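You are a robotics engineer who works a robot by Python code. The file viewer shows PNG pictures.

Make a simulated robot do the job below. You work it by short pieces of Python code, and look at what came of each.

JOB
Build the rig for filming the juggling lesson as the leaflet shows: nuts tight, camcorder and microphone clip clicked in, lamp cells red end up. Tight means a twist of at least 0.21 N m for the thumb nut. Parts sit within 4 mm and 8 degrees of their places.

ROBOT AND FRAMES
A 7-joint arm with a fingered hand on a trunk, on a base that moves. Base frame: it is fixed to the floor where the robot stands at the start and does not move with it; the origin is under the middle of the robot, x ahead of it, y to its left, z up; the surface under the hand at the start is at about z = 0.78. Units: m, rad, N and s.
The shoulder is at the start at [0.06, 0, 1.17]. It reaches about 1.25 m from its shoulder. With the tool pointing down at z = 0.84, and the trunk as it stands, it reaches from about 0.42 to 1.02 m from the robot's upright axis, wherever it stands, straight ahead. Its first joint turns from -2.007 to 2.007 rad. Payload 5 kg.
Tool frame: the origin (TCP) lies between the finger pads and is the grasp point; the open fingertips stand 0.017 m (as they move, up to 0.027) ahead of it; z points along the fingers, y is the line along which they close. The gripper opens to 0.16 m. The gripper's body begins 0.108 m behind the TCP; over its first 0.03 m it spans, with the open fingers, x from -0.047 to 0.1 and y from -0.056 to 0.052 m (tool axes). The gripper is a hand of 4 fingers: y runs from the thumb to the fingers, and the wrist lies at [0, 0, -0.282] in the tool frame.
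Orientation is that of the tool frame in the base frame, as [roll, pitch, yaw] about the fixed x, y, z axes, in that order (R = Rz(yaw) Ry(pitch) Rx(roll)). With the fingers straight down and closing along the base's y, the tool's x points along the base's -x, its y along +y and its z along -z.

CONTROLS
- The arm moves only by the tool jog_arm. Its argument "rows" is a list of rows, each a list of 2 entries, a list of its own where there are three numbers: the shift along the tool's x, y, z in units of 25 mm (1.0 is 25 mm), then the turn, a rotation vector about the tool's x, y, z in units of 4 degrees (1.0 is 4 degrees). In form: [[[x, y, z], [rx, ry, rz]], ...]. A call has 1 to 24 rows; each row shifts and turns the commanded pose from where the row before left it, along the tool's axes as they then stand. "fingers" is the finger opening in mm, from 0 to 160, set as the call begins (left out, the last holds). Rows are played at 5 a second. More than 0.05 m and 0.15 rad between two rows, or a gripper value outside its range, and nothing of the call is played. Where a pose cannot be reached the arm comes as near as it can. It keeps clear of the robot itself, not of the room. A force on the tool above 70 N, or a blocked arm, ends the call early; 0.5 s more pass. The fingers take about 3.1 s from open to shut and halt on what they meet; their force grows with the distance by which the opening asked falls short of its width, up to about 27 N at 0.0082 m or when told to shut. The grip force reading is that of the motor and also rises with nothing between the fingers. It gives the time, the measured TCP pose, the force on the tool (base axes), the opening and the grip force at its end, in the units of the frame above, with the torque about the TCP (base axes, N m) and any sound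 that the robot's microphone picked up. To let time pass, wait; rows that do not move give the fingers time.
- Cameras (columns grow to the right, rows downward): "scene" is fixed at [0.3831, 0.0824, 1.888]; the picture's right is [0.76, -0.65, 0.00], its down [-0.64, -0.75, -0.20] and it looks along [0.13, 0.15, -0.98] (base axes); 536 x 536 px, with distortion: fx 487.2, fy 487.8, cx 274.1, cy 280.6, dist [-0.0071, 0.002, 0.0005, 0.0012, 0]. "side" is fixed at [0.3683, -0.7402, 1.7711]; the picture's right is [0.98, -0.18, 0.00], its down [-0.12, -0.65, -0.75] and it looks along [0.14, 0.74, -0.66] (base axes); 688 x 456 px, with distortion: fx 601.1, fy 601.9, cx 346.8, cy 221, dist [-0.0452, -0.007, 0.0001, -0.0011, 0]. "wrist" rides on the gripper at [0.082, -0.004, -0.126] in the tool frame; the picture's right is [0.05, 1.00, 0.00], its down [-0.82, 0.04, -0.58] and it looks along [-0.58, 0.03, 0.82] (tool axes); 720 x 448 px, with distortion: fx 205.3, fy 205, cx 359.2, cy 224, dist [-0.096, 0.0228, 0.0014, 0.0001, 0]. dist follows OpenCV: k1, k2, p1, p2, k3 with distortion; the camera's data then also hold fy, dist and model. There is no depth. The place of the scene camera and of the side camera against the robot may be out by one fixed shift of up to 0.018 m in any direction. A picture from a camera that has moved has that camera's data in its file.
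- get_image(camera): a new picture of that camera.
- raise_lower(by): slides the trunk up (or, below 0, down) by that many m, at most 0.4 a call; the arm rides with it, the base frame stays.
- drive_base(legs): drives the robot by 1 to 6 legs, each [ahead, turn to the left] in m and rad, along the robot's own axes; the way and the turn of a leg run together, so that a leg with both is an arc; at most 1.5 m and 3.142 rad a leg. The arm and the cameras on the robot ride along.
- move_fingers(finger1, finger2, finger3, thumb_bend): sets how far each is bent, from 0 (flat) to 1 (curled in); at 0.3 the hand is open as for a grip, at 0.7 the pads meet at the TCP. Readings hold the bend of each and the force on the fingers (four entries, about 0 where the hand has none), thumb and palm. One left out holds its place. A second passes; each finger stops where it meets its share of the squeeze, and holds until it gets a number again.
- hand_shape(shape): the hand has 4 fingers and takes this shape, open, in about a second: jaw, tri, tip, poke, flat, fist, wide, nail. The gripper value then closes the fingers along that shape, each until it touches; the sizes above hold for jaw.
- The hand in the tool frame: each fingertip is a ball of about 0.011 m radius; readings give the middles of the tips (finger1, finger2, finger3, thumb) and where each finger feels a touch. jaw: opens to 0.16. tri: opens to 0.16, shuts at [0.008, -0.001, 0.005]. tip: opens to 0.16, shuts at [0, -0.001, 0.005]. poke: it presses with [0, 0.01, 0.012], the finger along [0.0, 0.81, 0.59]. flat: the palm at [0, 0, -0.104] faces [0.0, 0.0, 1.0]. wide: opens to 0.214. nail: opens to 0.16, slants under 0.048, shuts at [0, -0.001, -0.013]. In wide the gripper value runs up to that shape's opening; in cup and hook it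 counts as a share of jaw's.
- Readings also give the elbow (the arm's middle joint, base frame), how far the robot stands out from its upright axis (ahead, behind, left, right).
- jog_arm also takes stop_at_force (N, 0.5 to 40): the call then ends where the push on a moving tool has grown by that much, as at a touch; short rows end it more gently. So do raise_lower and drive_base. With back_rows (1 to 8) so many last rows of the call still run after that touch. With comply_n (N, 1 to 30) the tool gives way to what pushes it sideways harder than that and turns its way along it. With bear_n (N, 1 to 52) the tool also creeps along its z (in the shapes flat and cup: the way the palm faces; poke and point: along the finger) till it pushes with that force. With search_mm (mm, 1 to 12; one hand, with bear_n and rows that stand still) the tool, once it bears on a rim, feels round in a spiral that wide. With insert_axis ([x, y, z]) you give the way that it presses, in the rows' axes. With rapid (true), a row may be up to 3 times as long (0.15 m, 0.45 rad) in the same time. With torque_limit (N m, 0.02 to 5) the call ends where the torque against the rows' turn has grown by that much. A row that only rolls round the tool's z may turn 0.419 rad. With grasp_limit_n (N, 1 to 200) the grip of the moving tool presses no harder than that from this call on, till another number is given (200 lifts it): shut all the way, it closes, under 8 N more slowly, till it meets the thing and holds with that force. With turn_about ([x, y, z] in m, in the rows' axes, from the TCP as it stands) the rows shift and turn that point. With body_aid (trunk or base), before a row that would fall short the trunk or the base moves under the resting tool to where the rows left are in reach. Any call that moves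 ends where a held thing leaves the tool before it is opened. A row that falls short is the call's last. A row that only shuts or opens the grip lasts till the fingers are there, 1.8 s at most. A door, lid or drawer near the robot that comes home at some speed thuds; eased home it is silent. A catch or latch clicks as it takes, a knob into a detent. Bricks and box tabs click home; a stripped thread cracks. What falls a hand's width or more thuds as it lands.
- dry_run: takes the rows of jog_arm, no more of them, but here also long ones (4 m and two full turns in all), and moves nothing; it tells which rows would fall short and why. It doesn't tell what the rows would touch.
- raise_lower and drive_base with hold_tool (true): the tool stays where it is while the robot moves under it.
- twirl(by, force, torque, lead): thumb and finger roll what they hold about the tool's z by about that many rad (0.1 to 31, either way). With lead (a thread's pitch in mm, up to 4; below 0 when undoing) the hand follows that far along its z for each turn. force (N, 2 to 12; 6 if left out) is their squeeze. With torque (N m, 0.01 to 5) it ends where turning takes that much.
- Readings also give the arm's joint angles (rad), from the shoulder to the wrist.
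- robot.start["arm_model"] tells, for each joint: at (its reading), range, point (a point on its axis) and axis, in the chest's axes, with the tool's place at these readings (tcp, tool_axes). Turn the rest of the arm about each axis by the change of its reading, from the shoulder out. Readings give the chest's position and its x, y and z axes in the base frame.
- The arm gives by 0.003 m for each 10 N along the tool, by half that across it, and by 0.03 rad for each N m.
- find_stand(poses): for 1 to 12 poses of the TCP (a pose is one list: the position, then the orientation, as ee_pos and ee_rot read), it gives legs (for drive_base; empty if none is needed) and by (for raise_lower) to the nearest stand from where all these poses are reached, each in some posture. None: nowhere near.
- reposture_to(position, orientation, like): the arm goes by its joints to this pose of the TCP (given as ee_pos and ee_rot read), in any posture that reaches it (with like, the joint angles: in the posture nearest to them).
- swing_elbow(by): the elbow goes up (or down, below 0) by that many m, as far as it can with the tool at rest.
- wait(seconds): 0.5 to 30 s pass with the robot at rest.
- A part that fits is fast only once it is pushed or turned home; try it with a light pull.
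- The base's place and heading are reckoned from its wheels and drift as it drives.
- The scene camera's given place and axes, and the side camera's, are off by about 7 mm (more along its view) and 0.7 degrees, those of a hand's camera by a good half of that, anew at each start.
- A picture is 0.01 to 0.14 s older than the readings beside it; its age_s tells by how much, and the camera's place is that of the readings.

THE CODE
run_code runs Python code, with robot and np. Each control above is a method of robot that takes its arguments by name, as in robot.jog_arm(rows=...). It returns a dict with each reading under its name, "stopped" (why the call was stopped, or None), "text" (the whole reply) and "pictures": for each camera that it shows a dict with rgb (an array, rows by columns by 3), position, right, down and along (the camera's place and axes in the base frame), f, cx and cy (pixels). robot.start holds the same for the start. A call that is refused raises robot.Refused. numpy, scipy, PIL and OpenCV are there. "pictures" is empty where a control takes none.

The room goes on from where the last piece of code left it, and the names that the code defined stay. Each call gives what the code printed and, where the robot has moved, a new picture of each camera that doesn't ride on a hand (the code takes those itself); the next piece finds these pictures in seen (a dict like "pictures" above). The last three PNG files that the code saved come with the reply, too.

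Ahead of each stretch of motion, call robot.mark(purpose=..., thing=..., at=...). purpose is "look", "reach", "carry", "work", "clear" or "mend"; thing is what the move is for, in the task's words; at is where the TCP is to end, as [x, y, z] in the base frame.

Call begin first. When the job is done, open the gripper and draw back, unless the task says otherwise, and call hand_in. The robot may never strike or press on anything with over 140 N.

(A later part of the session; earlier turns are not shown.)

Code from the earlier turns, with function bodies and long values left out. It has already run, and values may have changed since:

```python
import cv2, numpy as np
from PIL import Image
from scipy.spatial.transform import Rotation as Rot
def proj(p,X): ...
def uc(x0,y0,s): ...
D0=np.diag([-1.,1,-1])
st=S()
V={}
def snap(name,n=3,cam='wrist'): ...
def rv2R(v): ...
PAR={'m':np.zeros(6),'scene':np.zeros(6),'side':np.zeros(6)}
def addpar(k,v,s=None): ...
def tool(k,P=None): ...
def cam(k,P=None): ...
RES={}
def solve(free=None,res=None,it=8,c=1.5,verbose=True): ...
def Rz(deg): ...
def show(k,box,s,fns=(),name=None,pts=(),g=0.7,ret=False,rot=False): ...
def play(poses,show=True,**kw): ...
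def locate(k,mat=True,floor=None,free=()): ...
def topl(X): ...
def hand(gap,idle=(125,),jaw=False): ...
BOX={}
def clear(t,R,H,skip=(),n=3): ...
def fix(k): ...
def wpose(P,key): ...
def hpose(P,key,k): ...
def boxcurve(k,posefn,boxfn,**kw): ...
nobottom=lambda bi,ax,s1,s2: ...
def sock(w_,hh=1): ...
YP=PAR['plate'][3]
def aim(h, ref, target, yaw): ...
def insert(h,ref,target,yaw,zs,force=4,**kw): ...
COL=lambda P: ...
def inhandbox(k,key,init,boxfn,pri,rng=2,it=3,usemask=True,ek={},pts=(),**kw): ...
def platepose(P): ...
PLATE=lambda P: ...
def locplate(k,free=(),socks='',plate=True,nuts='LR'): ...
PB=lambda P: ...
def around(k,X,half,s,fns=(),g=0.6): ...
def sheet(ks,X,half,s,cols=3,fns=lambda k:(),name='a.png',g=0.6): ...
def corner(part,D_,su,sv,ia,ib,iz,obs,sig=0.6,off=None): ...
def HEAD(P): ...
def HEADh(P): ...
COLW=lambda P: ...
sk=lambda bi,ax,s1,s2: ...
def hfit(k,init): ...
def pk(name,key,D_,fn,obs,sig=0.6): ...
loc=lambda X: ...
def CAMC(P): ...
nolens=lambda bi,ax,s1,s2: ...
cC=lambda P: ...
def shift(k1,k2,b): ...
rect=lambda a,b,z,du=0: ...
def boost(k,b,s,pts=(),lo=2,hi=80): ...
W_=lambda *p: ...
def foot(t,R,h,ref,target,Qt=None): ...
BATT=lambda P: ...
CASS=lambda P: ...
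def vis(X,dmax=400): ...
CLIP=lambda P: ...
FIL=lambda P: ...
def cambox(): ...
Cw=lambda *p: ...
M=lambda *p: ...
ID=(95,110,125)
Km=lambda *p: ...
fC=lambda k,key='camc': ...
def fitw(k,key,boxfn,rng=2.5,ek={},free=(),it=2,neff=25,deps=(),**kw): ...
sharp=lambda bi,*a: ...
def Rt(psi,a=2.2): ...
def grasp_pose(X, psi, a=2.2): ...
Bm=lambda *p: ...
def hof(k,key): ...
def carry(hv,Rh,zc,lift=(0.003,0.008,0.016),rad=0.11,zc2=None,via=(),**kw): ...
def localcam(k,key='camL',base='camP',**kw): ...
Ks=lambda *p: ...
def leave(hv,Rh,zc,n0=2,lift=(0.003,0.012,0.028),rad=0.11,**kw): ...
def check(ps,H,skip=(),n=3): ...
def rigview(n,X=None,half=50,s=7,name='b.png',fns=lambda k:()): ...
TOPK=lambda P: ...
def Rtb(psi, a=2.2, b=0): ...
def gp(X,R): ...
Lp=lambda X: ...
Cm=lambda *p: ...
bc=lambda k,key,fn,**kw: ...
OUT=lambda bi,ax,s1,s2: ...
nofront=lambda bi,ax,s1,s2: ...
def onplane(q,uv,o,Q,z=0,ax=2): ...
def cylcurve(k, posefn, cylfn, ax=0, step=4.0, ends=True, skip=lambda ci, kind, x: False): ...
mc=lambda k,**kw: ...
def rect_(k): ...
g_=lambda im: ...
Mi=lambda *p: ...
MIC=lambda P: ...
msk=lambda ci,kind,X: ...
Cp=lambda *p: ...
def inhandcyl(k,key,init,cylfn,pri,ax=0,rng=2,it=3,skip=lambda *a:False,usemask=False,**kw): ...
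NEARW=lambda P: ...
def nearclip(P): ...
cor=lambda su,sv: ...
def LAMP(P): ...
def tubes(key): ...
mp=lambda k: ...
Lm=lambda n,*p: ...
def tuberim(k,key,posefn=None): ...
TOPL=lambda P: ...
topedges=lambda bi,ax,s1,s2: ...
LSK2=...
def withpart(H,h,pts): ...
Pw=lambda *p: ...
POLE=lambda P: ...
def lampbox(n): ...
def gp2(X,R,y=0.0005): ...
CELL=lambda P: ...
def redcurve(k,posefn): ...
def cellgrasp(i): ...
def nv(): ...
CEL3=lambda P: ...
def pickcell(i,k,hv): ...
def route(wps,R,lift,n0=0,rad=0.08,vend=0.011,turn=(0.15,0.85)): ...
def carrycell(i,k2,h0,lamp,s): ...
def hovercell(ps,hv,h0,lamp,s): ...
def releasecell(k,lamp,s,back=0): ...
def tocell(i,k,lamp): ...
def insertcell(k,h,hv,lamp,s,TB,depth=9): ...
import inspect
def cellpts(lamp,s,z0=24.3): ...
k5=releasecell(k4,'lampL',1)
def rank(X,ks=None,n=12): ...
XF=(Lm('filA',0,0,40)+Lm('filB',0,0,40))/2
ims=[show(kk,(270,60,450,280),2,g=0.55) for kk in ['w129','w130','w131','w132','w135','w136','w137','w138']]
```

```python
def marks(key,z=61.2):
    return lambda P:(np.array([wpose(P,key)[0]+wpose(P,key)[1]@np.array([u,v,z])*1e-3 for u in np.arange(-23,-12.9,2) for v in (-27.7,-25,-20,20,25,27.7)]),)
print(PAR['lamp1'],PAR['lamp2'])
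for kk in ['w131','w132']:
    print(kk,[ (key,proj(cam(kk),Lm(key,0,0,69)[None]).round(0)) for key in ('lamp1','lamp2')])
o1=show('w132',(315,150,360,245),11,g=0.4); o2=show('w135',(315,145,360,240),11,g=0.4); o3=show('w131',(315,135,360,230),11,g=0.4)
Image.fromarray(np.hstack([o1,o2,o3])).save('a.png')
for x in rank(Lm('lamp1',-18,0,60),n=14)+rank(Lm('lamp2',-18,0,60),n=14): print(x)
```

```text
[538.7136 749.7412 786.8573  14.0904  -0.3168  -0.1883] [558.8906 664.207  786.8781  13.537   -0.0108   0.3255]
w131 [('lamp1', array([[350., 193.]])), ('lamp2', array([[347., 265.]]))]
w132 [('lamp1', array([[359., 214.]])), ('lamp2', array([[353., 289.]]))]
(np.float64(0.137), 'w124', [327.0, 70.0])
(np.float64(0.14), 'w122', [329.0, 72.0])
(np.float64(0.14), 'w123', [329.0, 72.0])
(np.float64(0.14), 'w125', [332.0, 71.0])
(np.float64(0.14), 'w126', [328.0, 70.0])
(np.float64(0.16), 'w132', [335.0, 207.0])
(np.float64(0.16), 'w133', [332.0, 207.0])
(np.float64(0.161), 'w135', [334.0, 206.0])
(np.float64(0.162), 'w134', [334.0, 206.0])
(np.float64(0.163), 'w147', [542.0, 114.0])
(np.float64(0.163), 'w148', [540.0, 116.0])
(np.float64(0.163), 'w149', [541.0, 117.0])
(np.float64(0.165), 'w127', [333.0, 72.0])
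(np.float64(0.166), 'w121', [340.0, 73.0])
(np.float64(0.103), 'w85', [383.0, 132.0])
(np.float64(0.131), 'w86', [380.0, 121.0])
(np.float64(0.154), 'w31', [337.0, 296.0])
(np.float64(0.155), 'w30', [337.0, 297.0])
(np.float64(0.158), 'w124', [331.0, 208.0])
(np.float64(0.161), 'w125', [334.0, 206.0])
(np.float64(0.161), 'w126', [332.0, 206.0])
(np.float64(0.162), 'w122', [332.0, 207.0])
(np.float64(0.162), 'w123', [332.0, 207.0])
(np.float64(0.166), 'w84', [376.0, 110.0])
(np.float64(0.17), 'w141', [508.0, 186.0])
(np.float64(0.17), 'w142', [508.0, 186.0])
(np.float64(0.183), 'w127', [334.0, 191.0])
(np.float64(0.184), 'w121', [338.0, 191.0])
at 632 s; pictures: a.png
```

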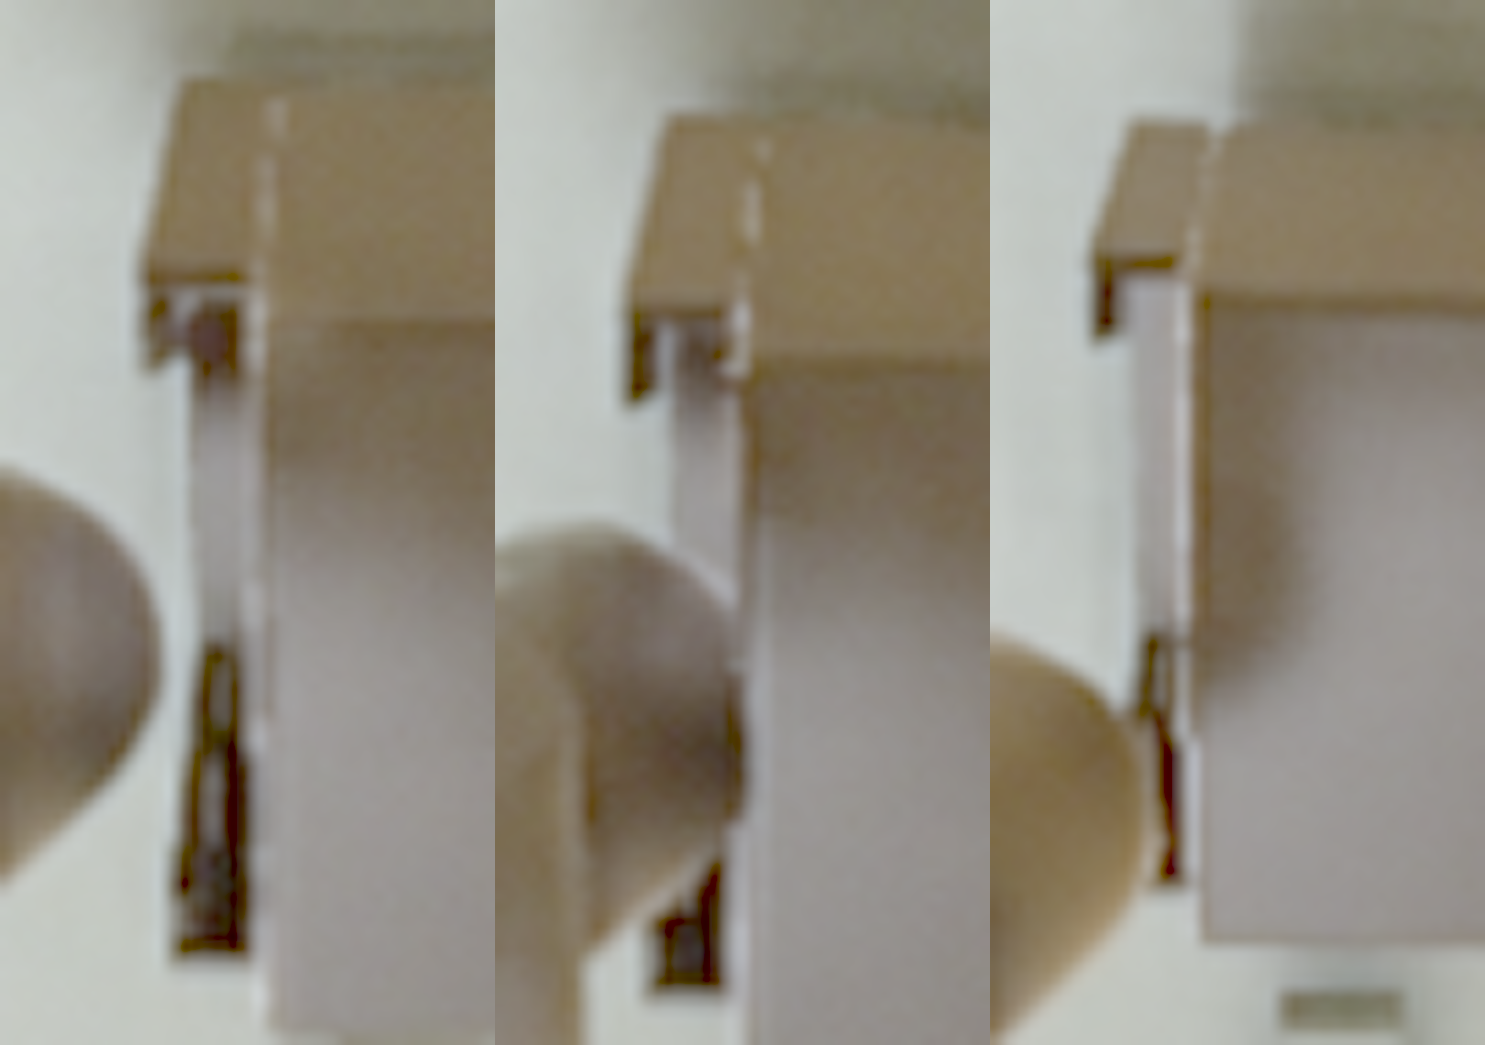

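```python
print({kk:(v[0],v[1].round(1).tolist(),v[2]) for kk,v in BOX.items()})
print(ID)
def filgrasp(key,roll=3.5):
    Rg=Rtb(PAR[key][3]-90,roll,0); return gp2(Lm(key,0,0,55.8),Rg,y=-0.0007),Rg
for key,nm in (('filA','filtA'),('filB','filtB')):
    tg,Rg=filgrasp(key)
    for gap in (20,2): print(key,gap,clear(tg,Rg,hand(gap,ID),skip=(nm,),n=4))
for lamp in ('lampR','lampL'):
    lampbox(lamp)
    o,Q=wpose(PAR,lamp); Rg=Q@Rz(-PAR[lamp][3])@Rtb(PAR[lamp][3]-90,3.5,0); tg=gp2(Lm(lamp,-18,0,31+55.8),Rg,y=-0.0007)
    for gap in (20,2): print(lamp,gap,clear(tg,Rg,hand(gap,ID),n=5))
```

```text
{'ch1': ('mat', [-22.3, -22.3, 194.4, 194.4, 0.0, 3.0], 11), 'ch2': ('mat', [-22.3, -22.3, 149.5, 149.5, 0.0, 3.0], 11), 'ch3': ('mat', [-22.3, -22.3, 104.8, 104.8, 0.0, 3.0], 11), 'ch4': ('mat', [-22.3, -22.3, 60.0, 60.0, 0.0, 3.0], 11), 'batth': ('mat', [-43.0, -17.0, -15.0, 25.0, 0.0, 13.0], 0), 'cassh': ('mat', [-71.0, 0.0, -64.0, -44.0, 0.0, 13.0], 0), 'filtA': ('mat', [-47.0, -43.0, -147.5, -97.5, 0.0, 61.5], 0), 'filtB': ('mat', [-107.3, -103.2, -147.2, -97.2, 0.0, 61.5], 0), 'sockC': ('pl', [-28.0, 0.5, -14.0, 14.0, 0.0, 34.0], 0), 'sockL': ('pl', [-26.0, -1.5, 96.0, 120.0, 0.0, 35.0], 0), 'sockR': ('pl', [-26.0, -1.5, -120.0, -96.0, 0.0, 35.0], 0), 'bin': ('pl', [-170.0, 420.0, -500.0, -200.0, -8.0, 135.0], 0), 'nutL': ('pl', [36.5, 36.5, 58.3, 58.3, 0.0, 14.0], 14), 'nutR': ('pl', [36.5, 36.5, -58.3, -58.3, 0.0, 14.0], 14), 'poleR': ('pl', [-22.0, -5.5, -116.5, -100.0, 0.0, 150.0], 0), 'colC': ('pl', [-24.0, -3.5, -10.0, 10.0, 0.0, 100.0], 0), 'poleL': ('pl', [-22.0, -5.5, 100.0, 116.5, 0.0, 150.0], 0), 'headP': ('pl', [-42.0, 14.0, -24.0, 24.0, 80.0, 119.0], 0), 'handleP': ('pl', [14.0, 58.0, 0.0, 0.0, 106.0, 106.0], 4), 'body': ('pl', [-49.6, 29.2, -17.5, 18.7, 126.8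, 177.4], 3), 'shoe': ('pl', [-41.9, -15.1, -10.6, 11.8, 179.8, 189.1], 0), 'kpock': ('pl', [-41.2, 24.1, -36.5, -20.4, 135.8, 168.0], 0), 'bpock': ('pl', [31.8, 54.5, -17.1, 18.3, 135.8, 167.0], 0), 'lensP': ('pl', [-70.2, -55.2, 0.6, 0.6, 153.8, 153.8], 17), 'battP': ('pl', [35.8, 51.8, -14.4, 15.6, 135.8, 190.8], 0), 'casP': ('pl', [-38.7, 21.3, -34.4, -23.4, 135.8, 183.8], 0), 'filtBh': ('mat', [-110.0, -100.5, -150.0, -94.3, 0.0, 20.0], 0), 'filtAh': ('mat', [-49.7, -40.3, -150.0, -94.7, 0.0, 20.0], 0), 'matS': ('mat', [-150.0, 150.0, -230.0, 230.0, -20.0, 0.0], 0), 'table': ('mat', [-200.0, 400.0, -600.0, 400.0, -30.0, -5.8], 0), 'clipP': ('pl', [-50.2, -6.2, -13.0, 14.2, 199.8, 217.8], 0), 'micP': ('pl', [-77.5, 25.5, -0.1, -0.1, 213.9, 213.9], 13), 'lampR': ('pl', [-27.4, 2.1, -135.7, -79.7, 150.6, 199.2], 0), 'lampRf': ('pl', [-35.4, 23.6, -135.7, -79.7, 149.6, 181.6], 0), 'lampRr': ('pl', [-35.4, -26.4, -135.7, -79.7, 149.6, 190.8], 0), 'lampL': ('pl', [-28.4, 1.1, 80.1, 136.1, 150.3, 198.9], 0), 'lampLf': ('pl', [-36.4, 22.6, 80.1, 136.1, 149.3, 181.3], 0), 'lampLr': ('pl', [-36.4, -27.4, 80.1, 136.1, 149.3, 190.5], 0), 'lampRc-1': ('pl', [14.7, 14.7, -124.0, -124.0, 152.8, 198.8], 7), 'lampRc1': ('pl', [15.3, 15.3, -91.5, -91.5, 154.1, 200.1], 7), 'lampLc-1': ('pl', [14.8, 14.8, 92.5, 92.5, 155.6, 201.6], 7), 'lampLc1': ('pl', [16.1, 16.1, 124.6, 124.6, 153.3, 199.3], 7)}
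(95, 110, 125)
filA 20 [(np.float64(14.1), 'filtB', 'th'), (np.float64(26.7), 'filtAh', 'th'), (np.float64(36.7), 'filtBh', 'th'), (np.float64(40.4), 'matS', 'th')]
filA 2 [(np.float64(18.6), 'filtB', 'th'), (np.float64(22.7), 'filtAh', 'th'), (np.float64(40.9), 'matS', 'th'), (np.float64(43.6), 'filtBh', 'th')]
filB 20 [(np.float64(14.6), 'filtA', 'f2'), (np.float64(26.6), 'filtBh', 'th'), (np.float64(39.3), 'filtAh', 'f2'), (np.float64(40.4), 'matS', 'th')]
filB 2 [(np.float64(18.1), 'filtA', 'f3'), (np.float64(22.6), 'filtBh', 'th'), (np.float64(40.2), 'filtAh', 'f3'), (np.float64(40.9), 'matS', 'th')]
lampR 20 [(np.float64(4.2), 'lampR', 'f2'), (np.float64(12.8), 'lampRc1', 'f2'), (np.float64(13.2), 'lampRc-1', 'f2'), (np.float64(17.5), 'lampRr', 'th'), (np.float64(21.8), 'lampRf', 'f2')]
lampR 2 [(np.float64(4.1), 'lampR', 'f2'), (np.float64(13.1), 'lampRr', 'th'), (np.float64(18.4), 'lampRc1', 'f2'), (np.float64(18.8), 'lampRc-1', 'f2'), (np.float64(21.7), 'lampRf', 'f2')]
lampL 20 [(np.float64(4.2), 'lampL', 'f2'), (np.float64(10.0), 'lampLc-1', 'f2'), (np.float64(13.7), 'lampLc1', 'f2'), (np.float64(17.5), 'lampLr', 'th'), (np.float64(21.8), 'lampLf', 'f2')]
lampL 2 [(np.float64(4.1), 'lampL', 'f2'), (np.float64(13.1), 'lampLr', 'th'), (np.float64(15.6), 'lampLc-1', 'f2'), (np.float64(19.2), 'lampLc1', 'f2'), (np.float64(21.7), 'lampLf', 'f2')]
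at 632 s; pictures: none, as the robot has not moved
```

```python
def PUR(im):
    im=np.asarray(im,np.float32); return (im[...,2]+im[...,0])/2-im[...,1]
tg,Rg=filgrasp('filB'); hv=tg+[0,0,0.027]; fix(k5)
ps=route([np.r_[Pw(-20,215,0)[:2],1.04],np.r_[hv[:2],0.945],hv],Rg,(),rad=0.07); check(ps,hand(27,ID),n=4)
```

```text
[1, -1, 0]
rows 14
[(20.6, 'filtB', 'th', 13), (32.2, 'lampL', 'th', 1), (77.0, 'lampLc1', 'f3', 3), (107.4, 'lampLf', 'f3', 4)]
at 632 s; pictures: none, as the robot has not moved
```

```python
PUR=[0.5,-1,0.5]
robot.mark(purpose='reach',thing='filter',at=list(tg))
r=play(ps,fingers=20); k=nv(); snap(k); locate(k); print('tcp-hover (u,v,w)',((tool(k)[0]-hv)@Rz(13.7)*1e3).round(1))
show(k,(290,110,430,290),6,fns=[bc(k,'filB',FIL),bc(k,'filA',FIL)],name='b.png',g=0.7)
```

```text
t=635.1 pos=[0.4134 0.4095 0.8781] psi=-77.34 tilt=[3.24 0.9 ] F=[0.2, 1.1, -1.3] T=[0.0, -0.01, 0.0] gap=0.0193 grip=0.1 ff=[0.1, 0.0, 0.0, 0.1, 0.1, 0.0]
tcp-hover (u,v,w) [-0.3  1.4  4. ]
at 635 s; pictures: scene, side, b.png
```

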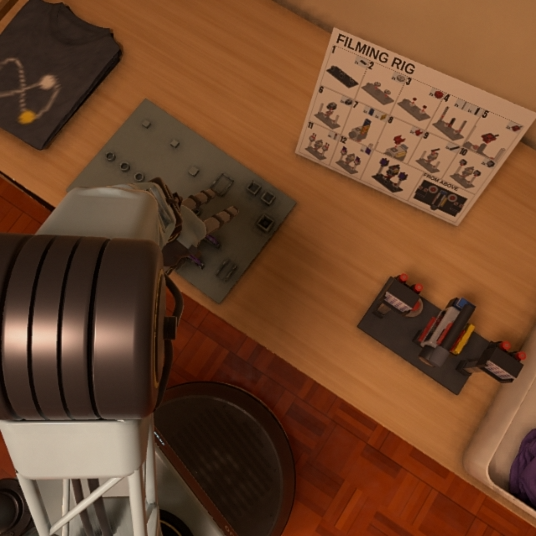

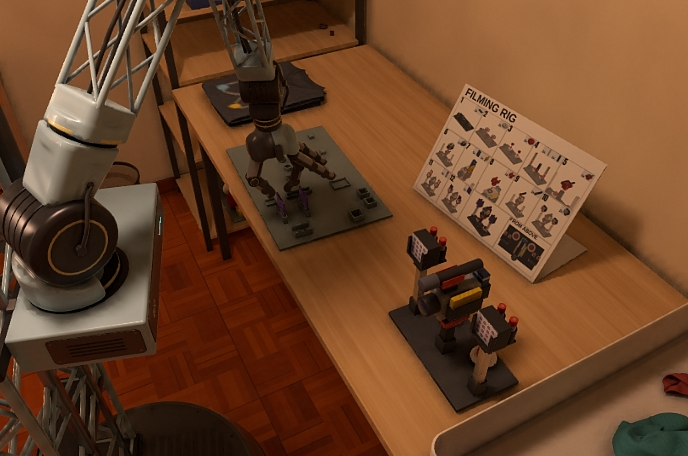

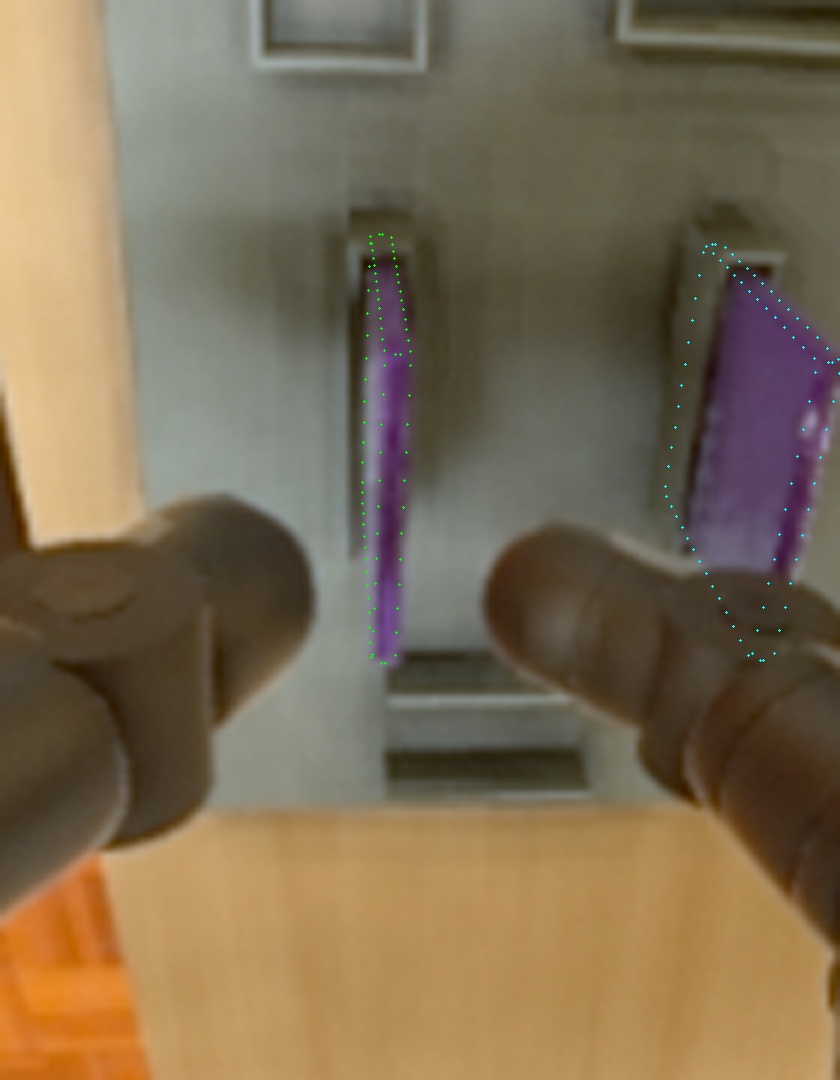

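```python
off=tool(k)[0]-hv; fix(k); p0=st.p.copy(); tgt=tg+0.3*off*[1,1,0]
r=play([(p0+(tgt-p0)*f,Rg) for f in (0.3,0.62,0.87,1.0)],fingers=16)
k=nv(); snap(k); locate(k); print('tcp-tg (u,v,w)',((tool(k)[0]-tg)@Rz(13.7)*1e3).round(1)); print(hof(k,'filB').round(2))
show(k,(300,130,420,290),7,fns=[bc(k,'filB',FIL)],name='b.png',g=0.7)
```

```text
t=636.3 pos=[0.4149 0.4081 0.8443] psi=-77.34 tilt=[3.24 0.9 ] F=[0.1, -0.1, -0.1] T=[-0.02, -0.01, 0.01] gap=0.016 grip=0.0 ff=[0.0, 0.0, 0.1, 0.1, 0.0, 0.1]
tcp-tg (u,v,w) [-0.5  0.4 -2.5]
[ -0.69  -3.26  58.26   2.81   2.34 -89.94]
at 636 s; pictures: scene, side, b.png
```

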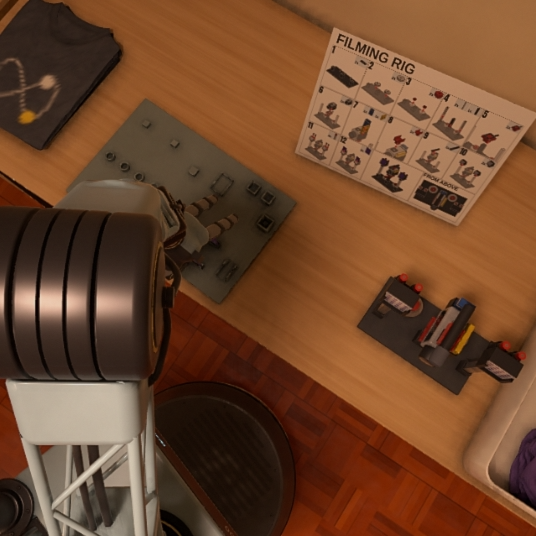

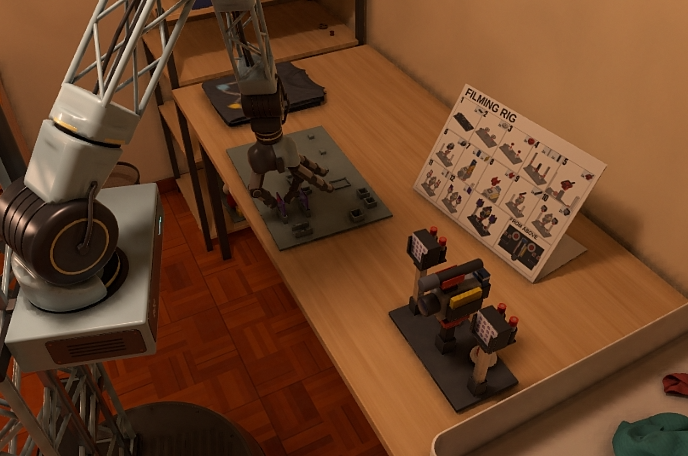

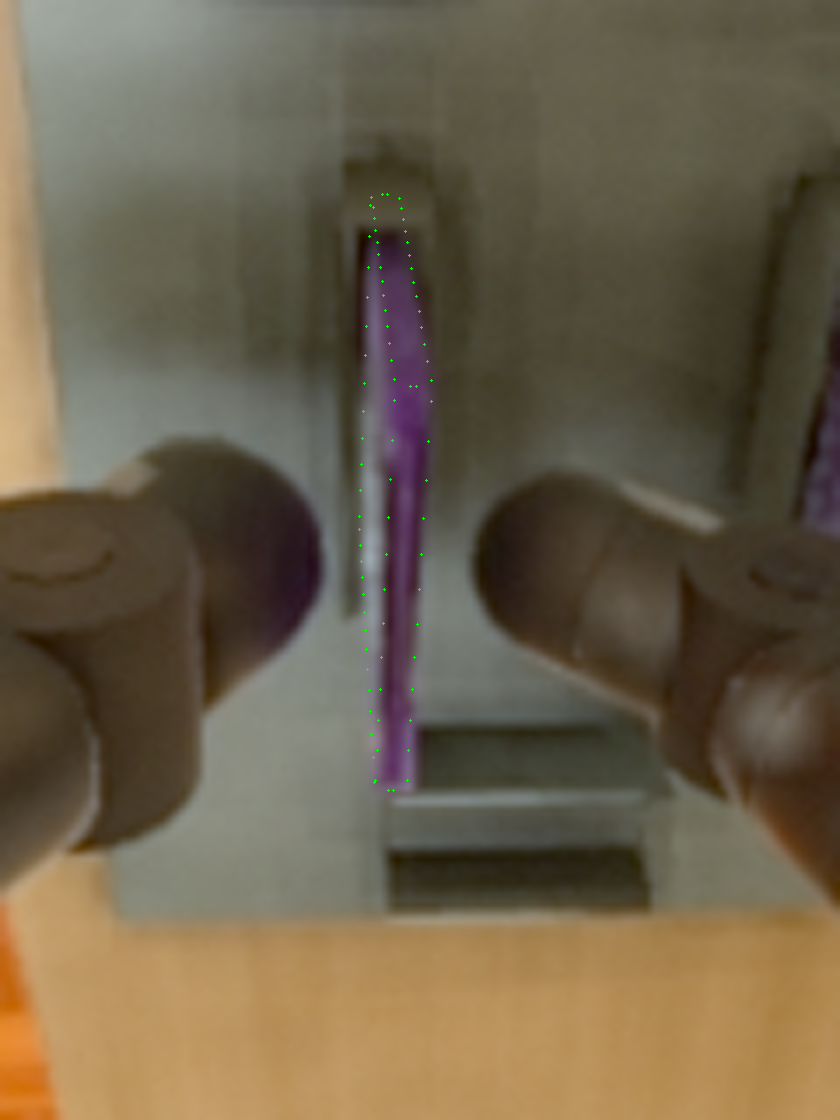

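```python
fix(k); p1=st.p+[0,0,0.0023]
r=play([(p1,st.R)]*7,fingers=0,grasp_limit_n=10)
k2=nv(); snap(k2); locate(k2); print('tcp-tg (u,v,w)',((tool(k2)[0]-tg)@Rz(13.7)*1e3).round(1)); h0=hof(k2,'filB'); print(h0.round(2))
show(k2,(300,130,420,290),7,fns=[bc(k2,'filB',FIL)],name='b.png',g=0.7)
```

```text
t=638.2 pos=[0.4143 0.4078 0.8486] psi=-77.34 tilt=[3.24 0.9 ] F=[1.1, -0.4, 0.1] T=[0.0, -0.02, 0.0] gap=0.0011 grip=9.6 ff=[0.0, 9.1, 0.1, 0.1, 9.0, 0.0] || mean force: [-0.17, 0.14, 0.2] | touch: [-, [-0.0001, 0.0027, 0.0053], -, [-0.0001, -0.0025, 0.0049]]
tcp-tg (u,v,w) [-0.9  0.2  0.7]
[ -0.45  -2.99  61.5    2.82   2.36 -89.91]
at 638 s; pictures: scene, side, b.png
```

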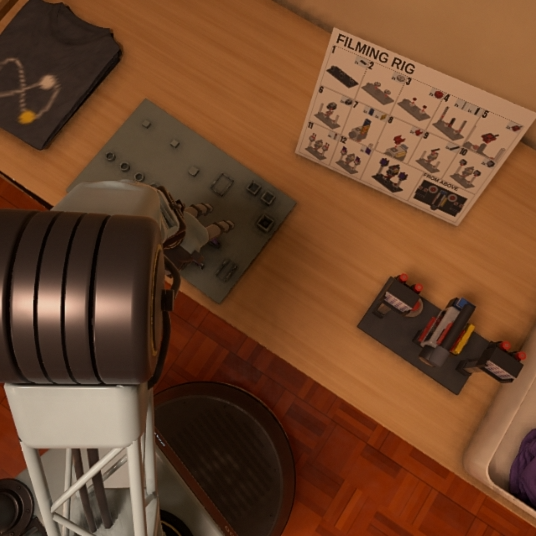

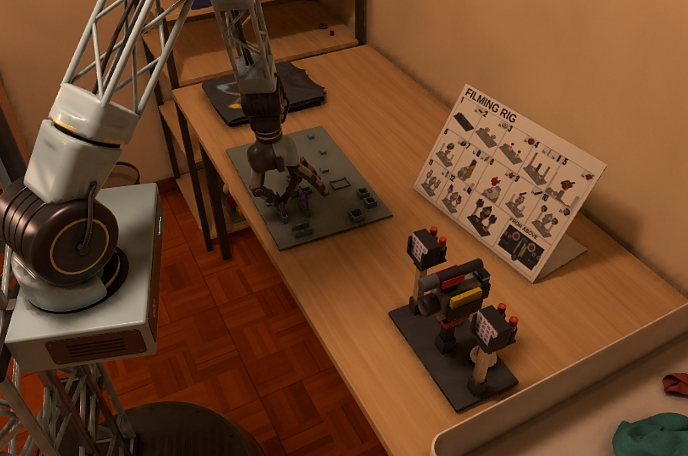

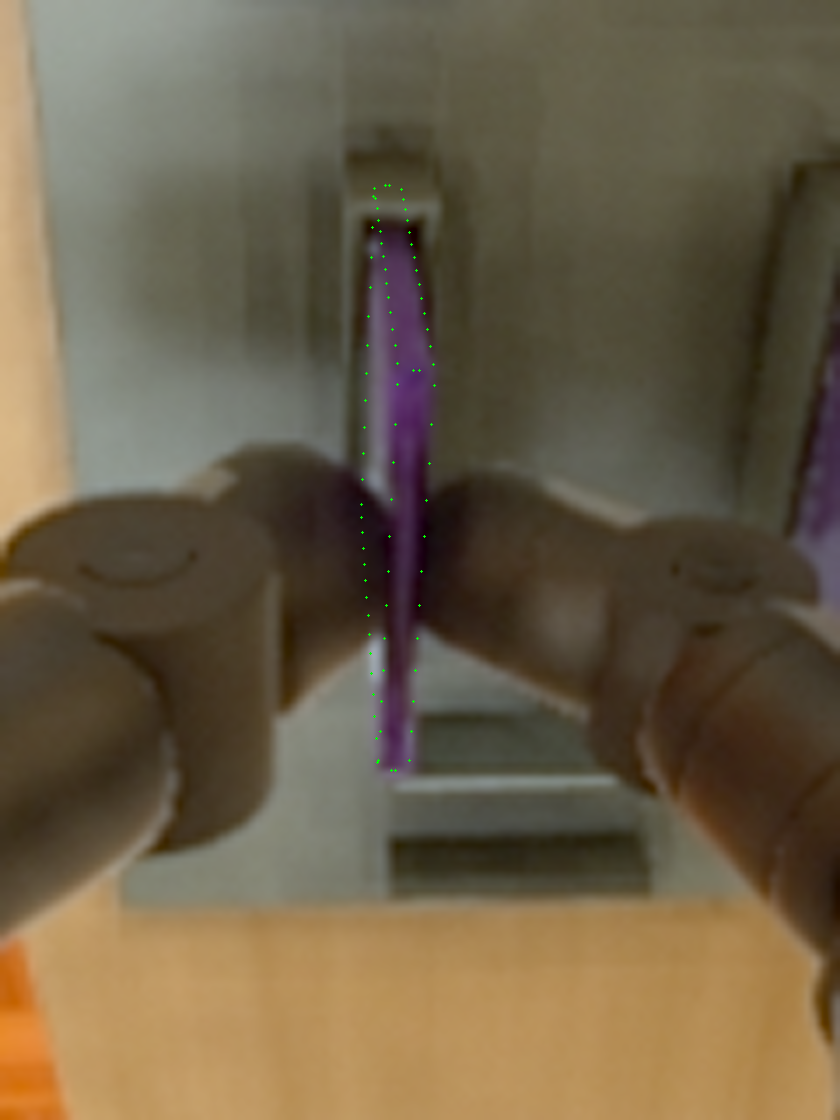

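```python
def aimQ(h,ref,target,Q):
    R=Q@(rv2R(np.radians(h[3:]))@D0).T
    return np.array(target)-Q@np.array(ref)*1e-3-R@h[:3]*1e-3,R
FP=[(0,v,z,2) for v in np.linspace(-23,23,7) for z in (2,15,30,45,59)]
def inlamp(k,h,lamp):
    t,R=tool(k); Qf=R@rv2R(np.radians(h[3:]))@D0; c=t+R@h[:3]*1e-3; o,Q=wpose(PAR,lamp)
    L=lambda p:((c+Qf@np.array(p)*1e-3-o)@Q*1e3).round(1)
    print('bottom L',L([0,24.8,0]),'R',L([0,-24.8,0]),'top',L([0,0,61.3]),'rot',np.degrees(Rot.from_matrix(Q.T@Qf).as_rotvec()).round(1),'tcp',((t-o)@Q*1e3).round(1))
def carryfil(key,k2,h0,lamp):
    BOX.pop('filt'+key[-1],None); fix(k2)
    hv,Rh=aimQ(h0,[0,0,0],Lm(lamp,-19.5,0,77),wpose(PAR,lamp)[1]); zc=1.112 if lamp=='lampR' else 1.085
    v0=110 if lamp=='lampR' else 200
    ps=route([st.p+[0,0,0.085],np.r_[Pw(-40,v0+50,0)[:2],zc-0.012]]+([np.r_[Pw(-28,30,0)[:2],zc]] if lamp=='lampR' else [])+[np.r_[hv[:2],zc],hv],Rh,(0.004,0.013,0.028),rad=0.06)
    check(ps,withpart(hand(2,ID),h0,FP),skip=('matS','table','filt'+key[-1]+'h'),n=6)
    return ps,hv,Rh
ps,hv,Rh=carryfil('filB',k2,h0,'lampR'); print(hv)
print(np.array([topl(p[0]) for p in ps]).round(0))
```

```text
rows 23
[(10.9, 'lampR', 'part', 22), (19.5, 'filtA', 'f3', 1), (32.1, 'micP', 'part', 17), (46.8, 'lampL', 'part', 14), (56.7, 'clipP', 'part', 16), (75.4, 'lampLr', 'part', 12)]
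[ 0.7046 -0.1608  1.0594]
[[-160.  517.   62.]
 [-160.  517.   71.]
 [-160.  517.   86.]
 [-160.  517.  101.]
 [-159.  513.  129.]
 [-149.  484.  158.]
 [-136.  446.  177.]
 [-123.  407.  194.]
 [-110.  369.  212.]
 [ -97.  331.  230.]
 [ -85.  293.  248.]
 [ -72.  254.  266.]
 [ -59.  216.  284.]
 [ -47.  177.  300.]
 [ -39.  135.  311.]
 [ -34.   91.  316.]
 [ -30.   48.  320.]
 [ -28.    4.  321.]
 [ -26.  -41.  322.]
 [ -25.  -83.  319.]
 [ -25. -107.  301.]
 [ -25. -108.  280.]
 [ -25. -108.  269.]]
at 638 s; pictures: none, as the robot has not moved
```

```python
robot.mark(purpose='carry',thing='filter',at=list(hv-[0,0,0.046]))
r=play(ps); k3=nv(); snap(k3); locplate(k3); lamp='lampR'
print('tcp-hover (u,v,w)',((tool(k3)[0]-hv)@Rz(YP)*1e3).round(1))
addpar('h'+k3,h0,[1,1,0.3,2,3,2]); 
show(k3,(320,140,420,280),8,fns=[boxcurve(k3,lambda P:hpose(P,'h'+k3,k3),FIL),bc(k3,lamp,LAMP,**LSK2)],name='a.png',g=0.55)
show(k3,(320,140,420,280),8,name='b.png',g=0.55)
```

```text
t=643.3 pos=[ 0.7006 -0.1618  1.0601] psi=-75.44 tilt=[0.24 0.36] F=[-0.6, 0.1, -0.1] T=[-0.02, -0.04, 0.0] gap=0.001 grip=10.6 ff=[0.0, 8.8, 0.0, 0.0, 8.8, 0.1] || touch: [-, [-0.0001, 0.0023, 0.0052], -, [-0.0002, -0.0016, 0.0035]]
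tcp-hover (u,v,w) [-3.2  1.7  1.3]
at 643 s; pictures: scene, side, a.png, b.png
```

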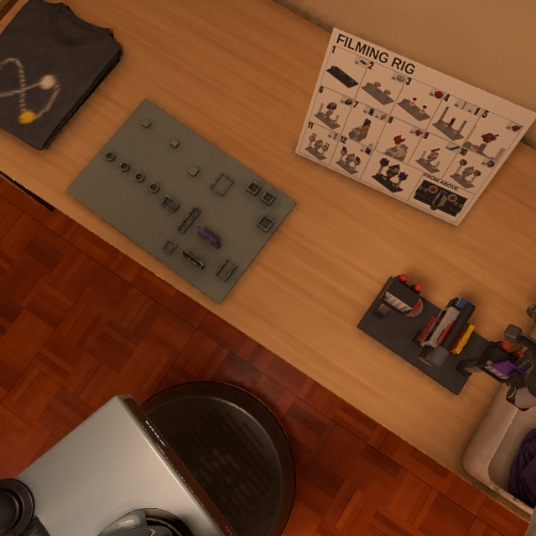

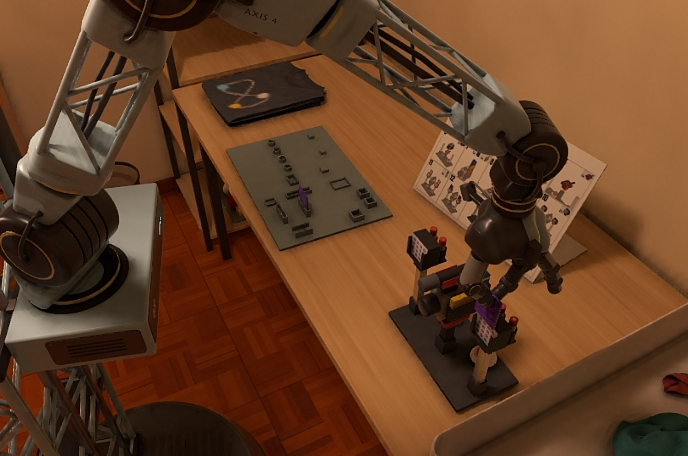

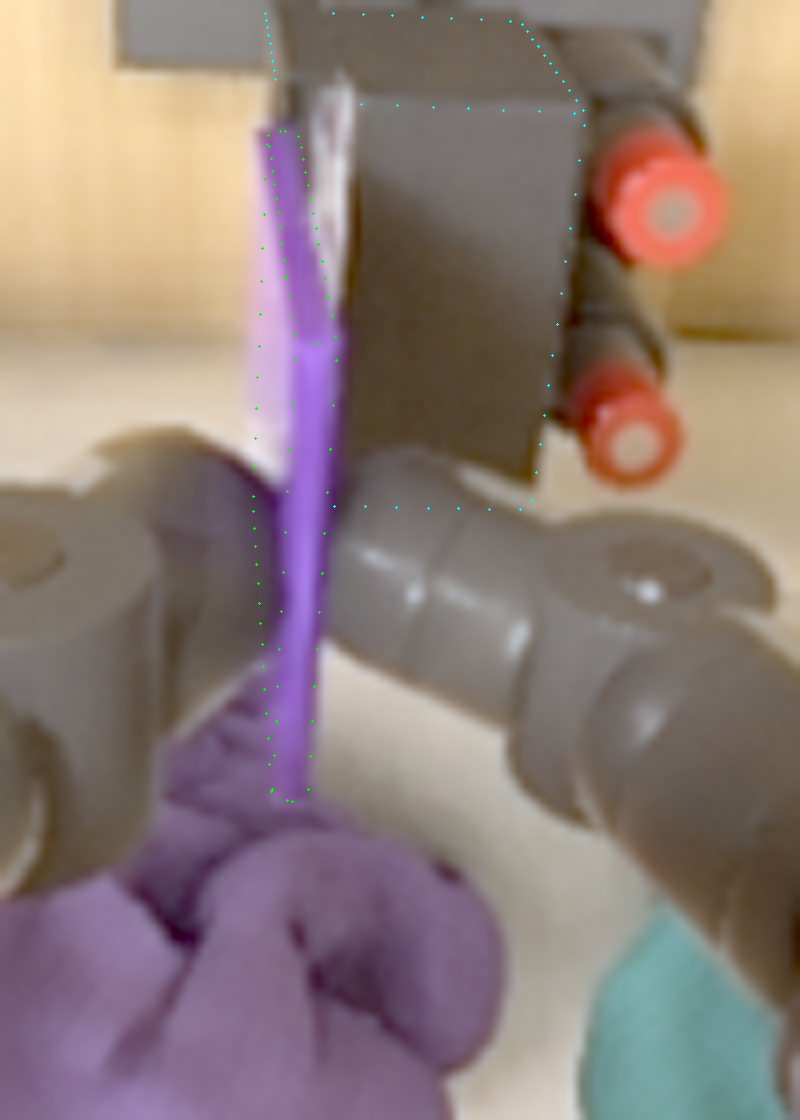

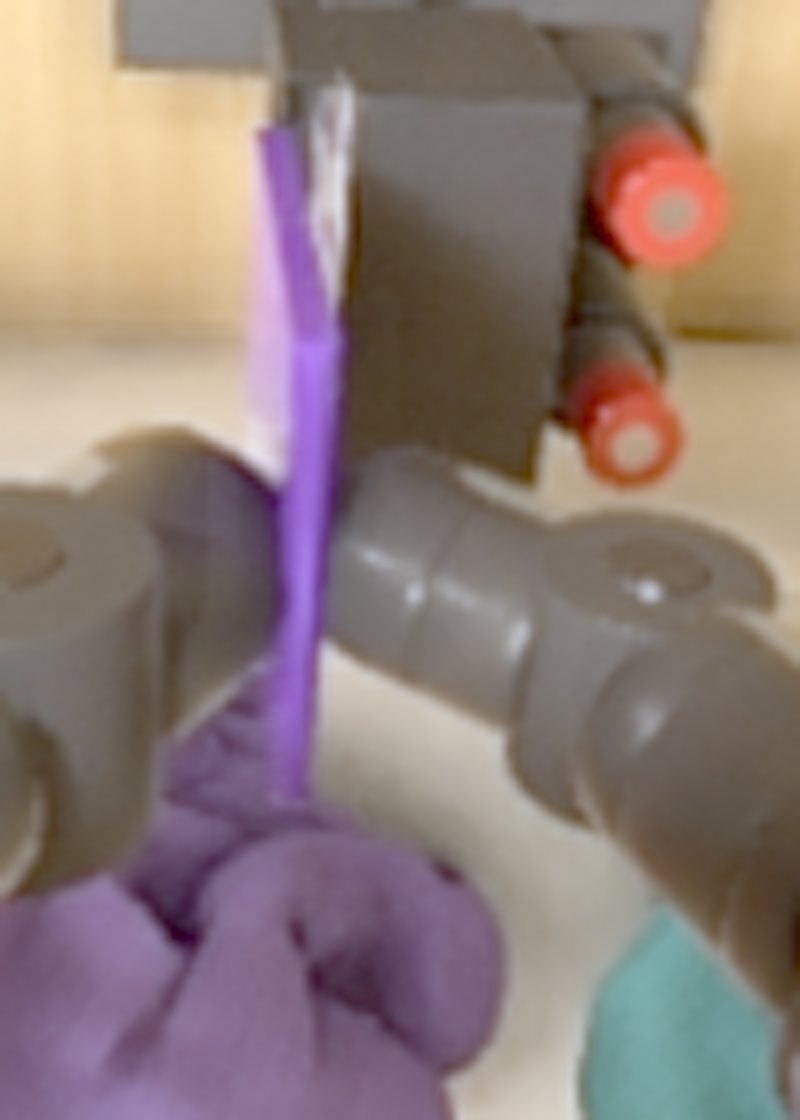

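```python
f=uc(320,140,8); a=1.78
pts=[((-a,24.8,0),f(259,130)),((a,24.8,0),f(291,129)),((-a,24.8,61.3),f(295,342)),((a,24.8,61.3),f(338,342)),((-a,-24.8,61.3),f(273,800)),((a,-24.8,61.3),f(306,802))]
h=inhandbox(k3,'h'+k3,h0,FIL,[0.7,1,0.3,2,2,2],rng=1.2,pts=pts,chan=PUR,thr=3,usemask=False,it=0) if False else None
addpar('h'+k3,h0,[0.7,1.5,0.3,2,2,2])
Xp=np.array([p[0] for p in pts],float)*1e-3; U=np.array([p[1] for p in pts],float)
def fitpts(k,h0,pts,pri=[0.7,1.5,0.3,2,2,2]):
    key='h'+k; addpar(key,h0,pri); Xp=np.array([p[0] for p in pts],float)*1e-3; U=np.array([p[1] for p in pts],float)
    def fp(P): o,Q=hpose(P,key,k); return ((proj(cam(k,P),o+Xp@Q.T)-U)/0.25).ravel(),np.ones(2*len(U))
    solve(free=[key],res={'p':([key],fp)},verbose=False,c=5); print(PAR[key].round(2),solve.sd[key].round(2),(fp(PAR)[0]*0.25).round(2)); return PAR[key].copy()
h=fitpts(k3,h0,pts)
print(LSK2)
old=PAR[lamp].copy(); print('old',old.round(2)); inlamp(k3,h,lamp)
addpar(lamp,PAR[lamp],[1,1,0.3,1,1,1])
for kk in [x for x in RES if x.startswith(f'e_{lamp}_')]: RES.pop(kk)
fitw(k3,lamp,LAMP,ek=LSK2,thr=1.5); print(topl(PAR[lamp][:3]*1e-3)); inlamp(k3,h,lamp)
show(k3,(335,130,410,215),13,fns=[boxcurve(k3,lambda P:hpose(P,'h'+k3,k3),FIL),bc(k3,lamp,LAMP)],name='a.png',g=0.55)
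rigview(166,Lm(lamp,-10,0,80),40,9,fns=lambda kk:[boxcurve(kk,lambda P:hpose(P,'h'+k3,k3),FIL),bc(kk,lamp,LAMP)])
```

```text
[ -0.29  -3.84  61.4    3.41   3.07 -89.87] [0.19 0.19 0.25 0.2  0.21 0.22] [ 0.1  -0.07 -0.06  0.17  0.04 -0.02 -0.07  0.08 -0.13  0.05  0.14 -0.23]
{'skip': <function <lambda> at 0x7f98be749c60>}
old [ 717.01 -157.17  920.02   14.64   -0.54    2.88]
bottom L [-23.6  26.6  78.2] R [-23.7 -23.   78.2] top [-22.7   1.8 139.5] rot [ 0.   0.9 -0.1] tcp [-23.3   1.9 139.7]
lampR [ 717.78 -155.65  919.9    14.42   -0.26    2.46] [0.45 0.29 0.3  0.37 0.27 0.41] n 44 med 0.86
[ -10.5877 -106.1033  129.8333]
bottom L [-24.2  25.5  78.4] R [-24.1 -24.1  78.5] top [-22.7   0.9 139.7] rot [-0.2  1.4  0.1] tcp [-23.3   0.9 140. ]
at 643 s; pictures: a.png, b.png
```

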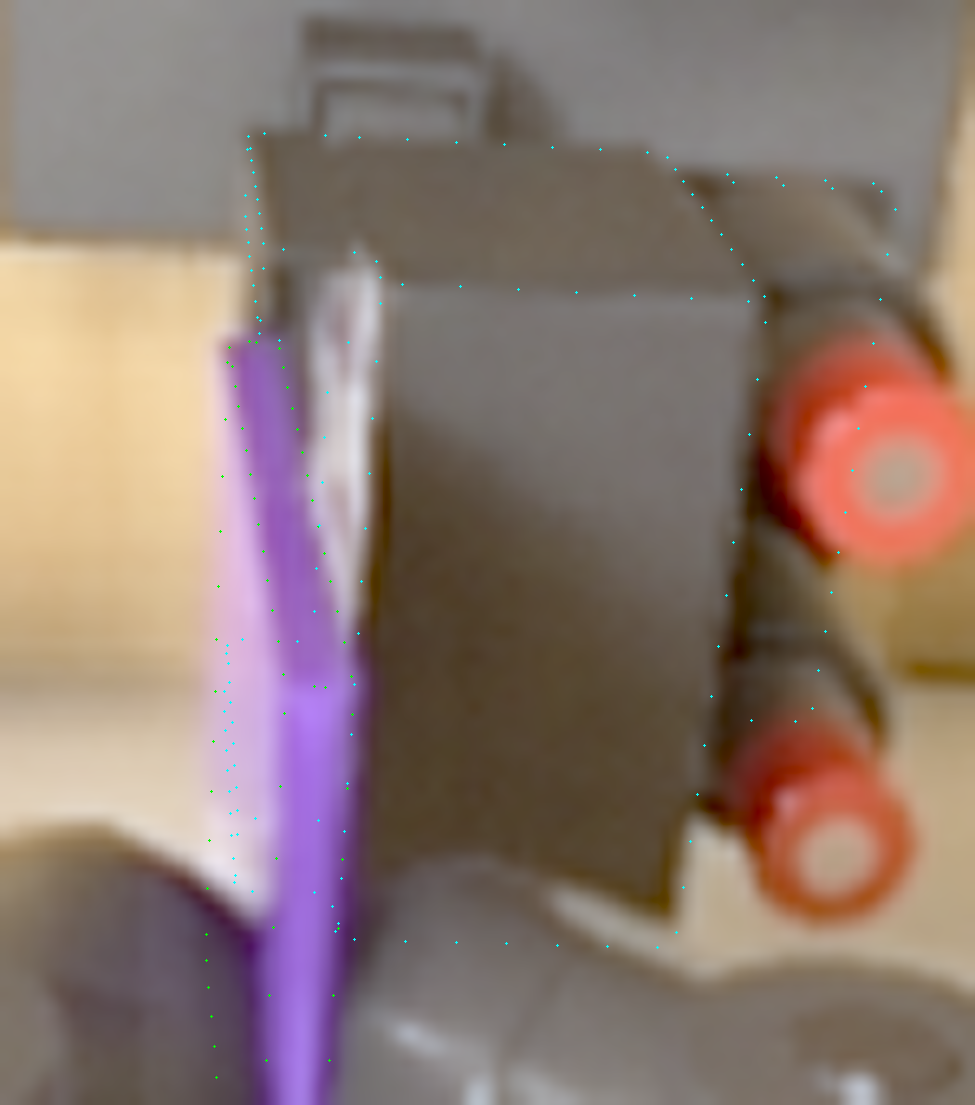

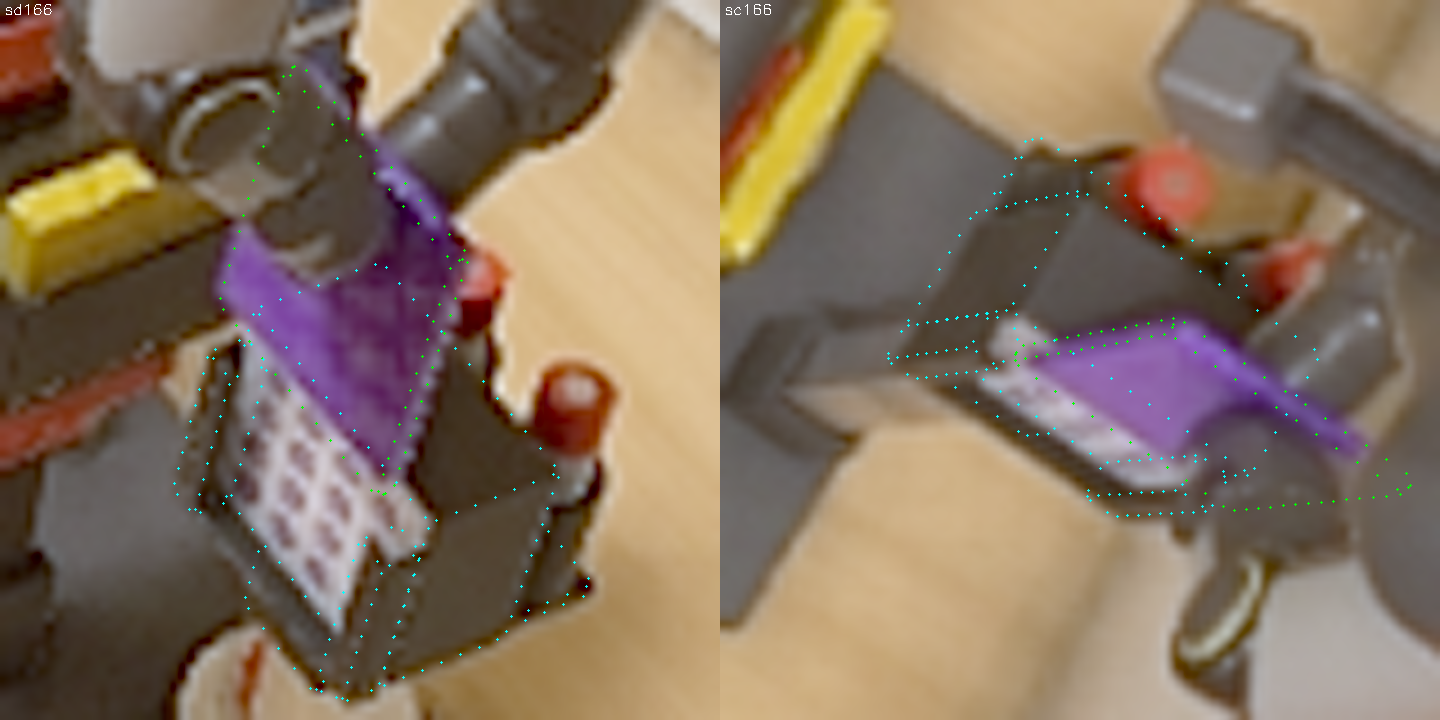

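```python
def lampview(lamp,h,k=None,crop=(335,130,410,215),fit=True):
    k=nv(); snap(k); locplate(k); addpar('h'+k,h,[0.7,1.5,0.3,2,2,2])
    if fit:
        addpar(lamp,PAR[lamp],[1,1,0.3,1,1,1])
        for kk in [x for x in RES if x.startswith(f'e_{lamp}_')]: RES.pop(kk)
        fitw(k,lamp,LAMP,ek=LSK3,thr=1.5); print(topl(PAR[lamp][:3]*1e-3))
    inlamp(k,h,lamp)
    o1=show(k,crop,11,fns=[boxcurve(k,lambda P:hpose(P,'h'+k,k),FIL),bc(k,lamp,LAMP,**LSK3)],g=0.55); o2=show(k,crop,11,g=0.55)
    Image.fromarray(np.hstack([o1,o2])).save('a.png'); return k
```

```text
at 643 s; pictures: none, as the robot has not moved
```

```python
LSK3=dict(skip=lambda bi,ax,s1,s2: LSK2['skip'](bi,ax,s1,s2) or (bi==0 and ax==0 and s1==0))
def filto(lamp,h,uvz,**kw):
    Q=wpose(PAR,lamp)[1]; ps=[aimQ(h,[0,0,0],Lm(lamp,*x),Q) for x in uvz]
    return play(ps,**kw)
fix(k3)
robot.mark(purpose='carry',thing='filter',at=list(aimQ(h,[0,0,0],Lm(lamp,-18,0,31),wpose(PAR,lamp)[1])[0]))
r=filto(lamp,h,[(-22.5,0.4,75),(-21,0.2,70.5),(-19.6,0,66.5),(-18.8,0,64.5)],stop_at_force=2)
k4=lampview(lamp,h,crop=(340,140,405,230))
```

```text
t=644.5 pos=[ 0.7063 -0.1613  1.0477] psi=-75.39 tilt=[1.62 0.96] F=[-0.6, -0.5, 0.1] T=[0.03, 0.01, -0.01] gap=0.001 grip=10.2 ff=[0.1, 8.8, 0.0, 0.0, 8.9, 0.0] || touch: [-, [0.0001, 0.0023, 0.0049], -, [0.0004, -0.0027, 0.0042]]
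lampR [ 718.71 -156.29  919.86   15.31   -0.03    2.23] [0.42 0.28 0.29 0.39 0.26 0.37] n 44 med 0.61
[  -9.8507 -106.9535  129.791 ]
bottom L [-16.9  24.3  65.8] R [-17.5 -25.3  66.1] top [-17.   -0.2 127.2] rot [-0.2  0.1 -0.7] tcp [-17.6  -0.1 127.5]
at 645 s; pictures: scene, side, a.png
```

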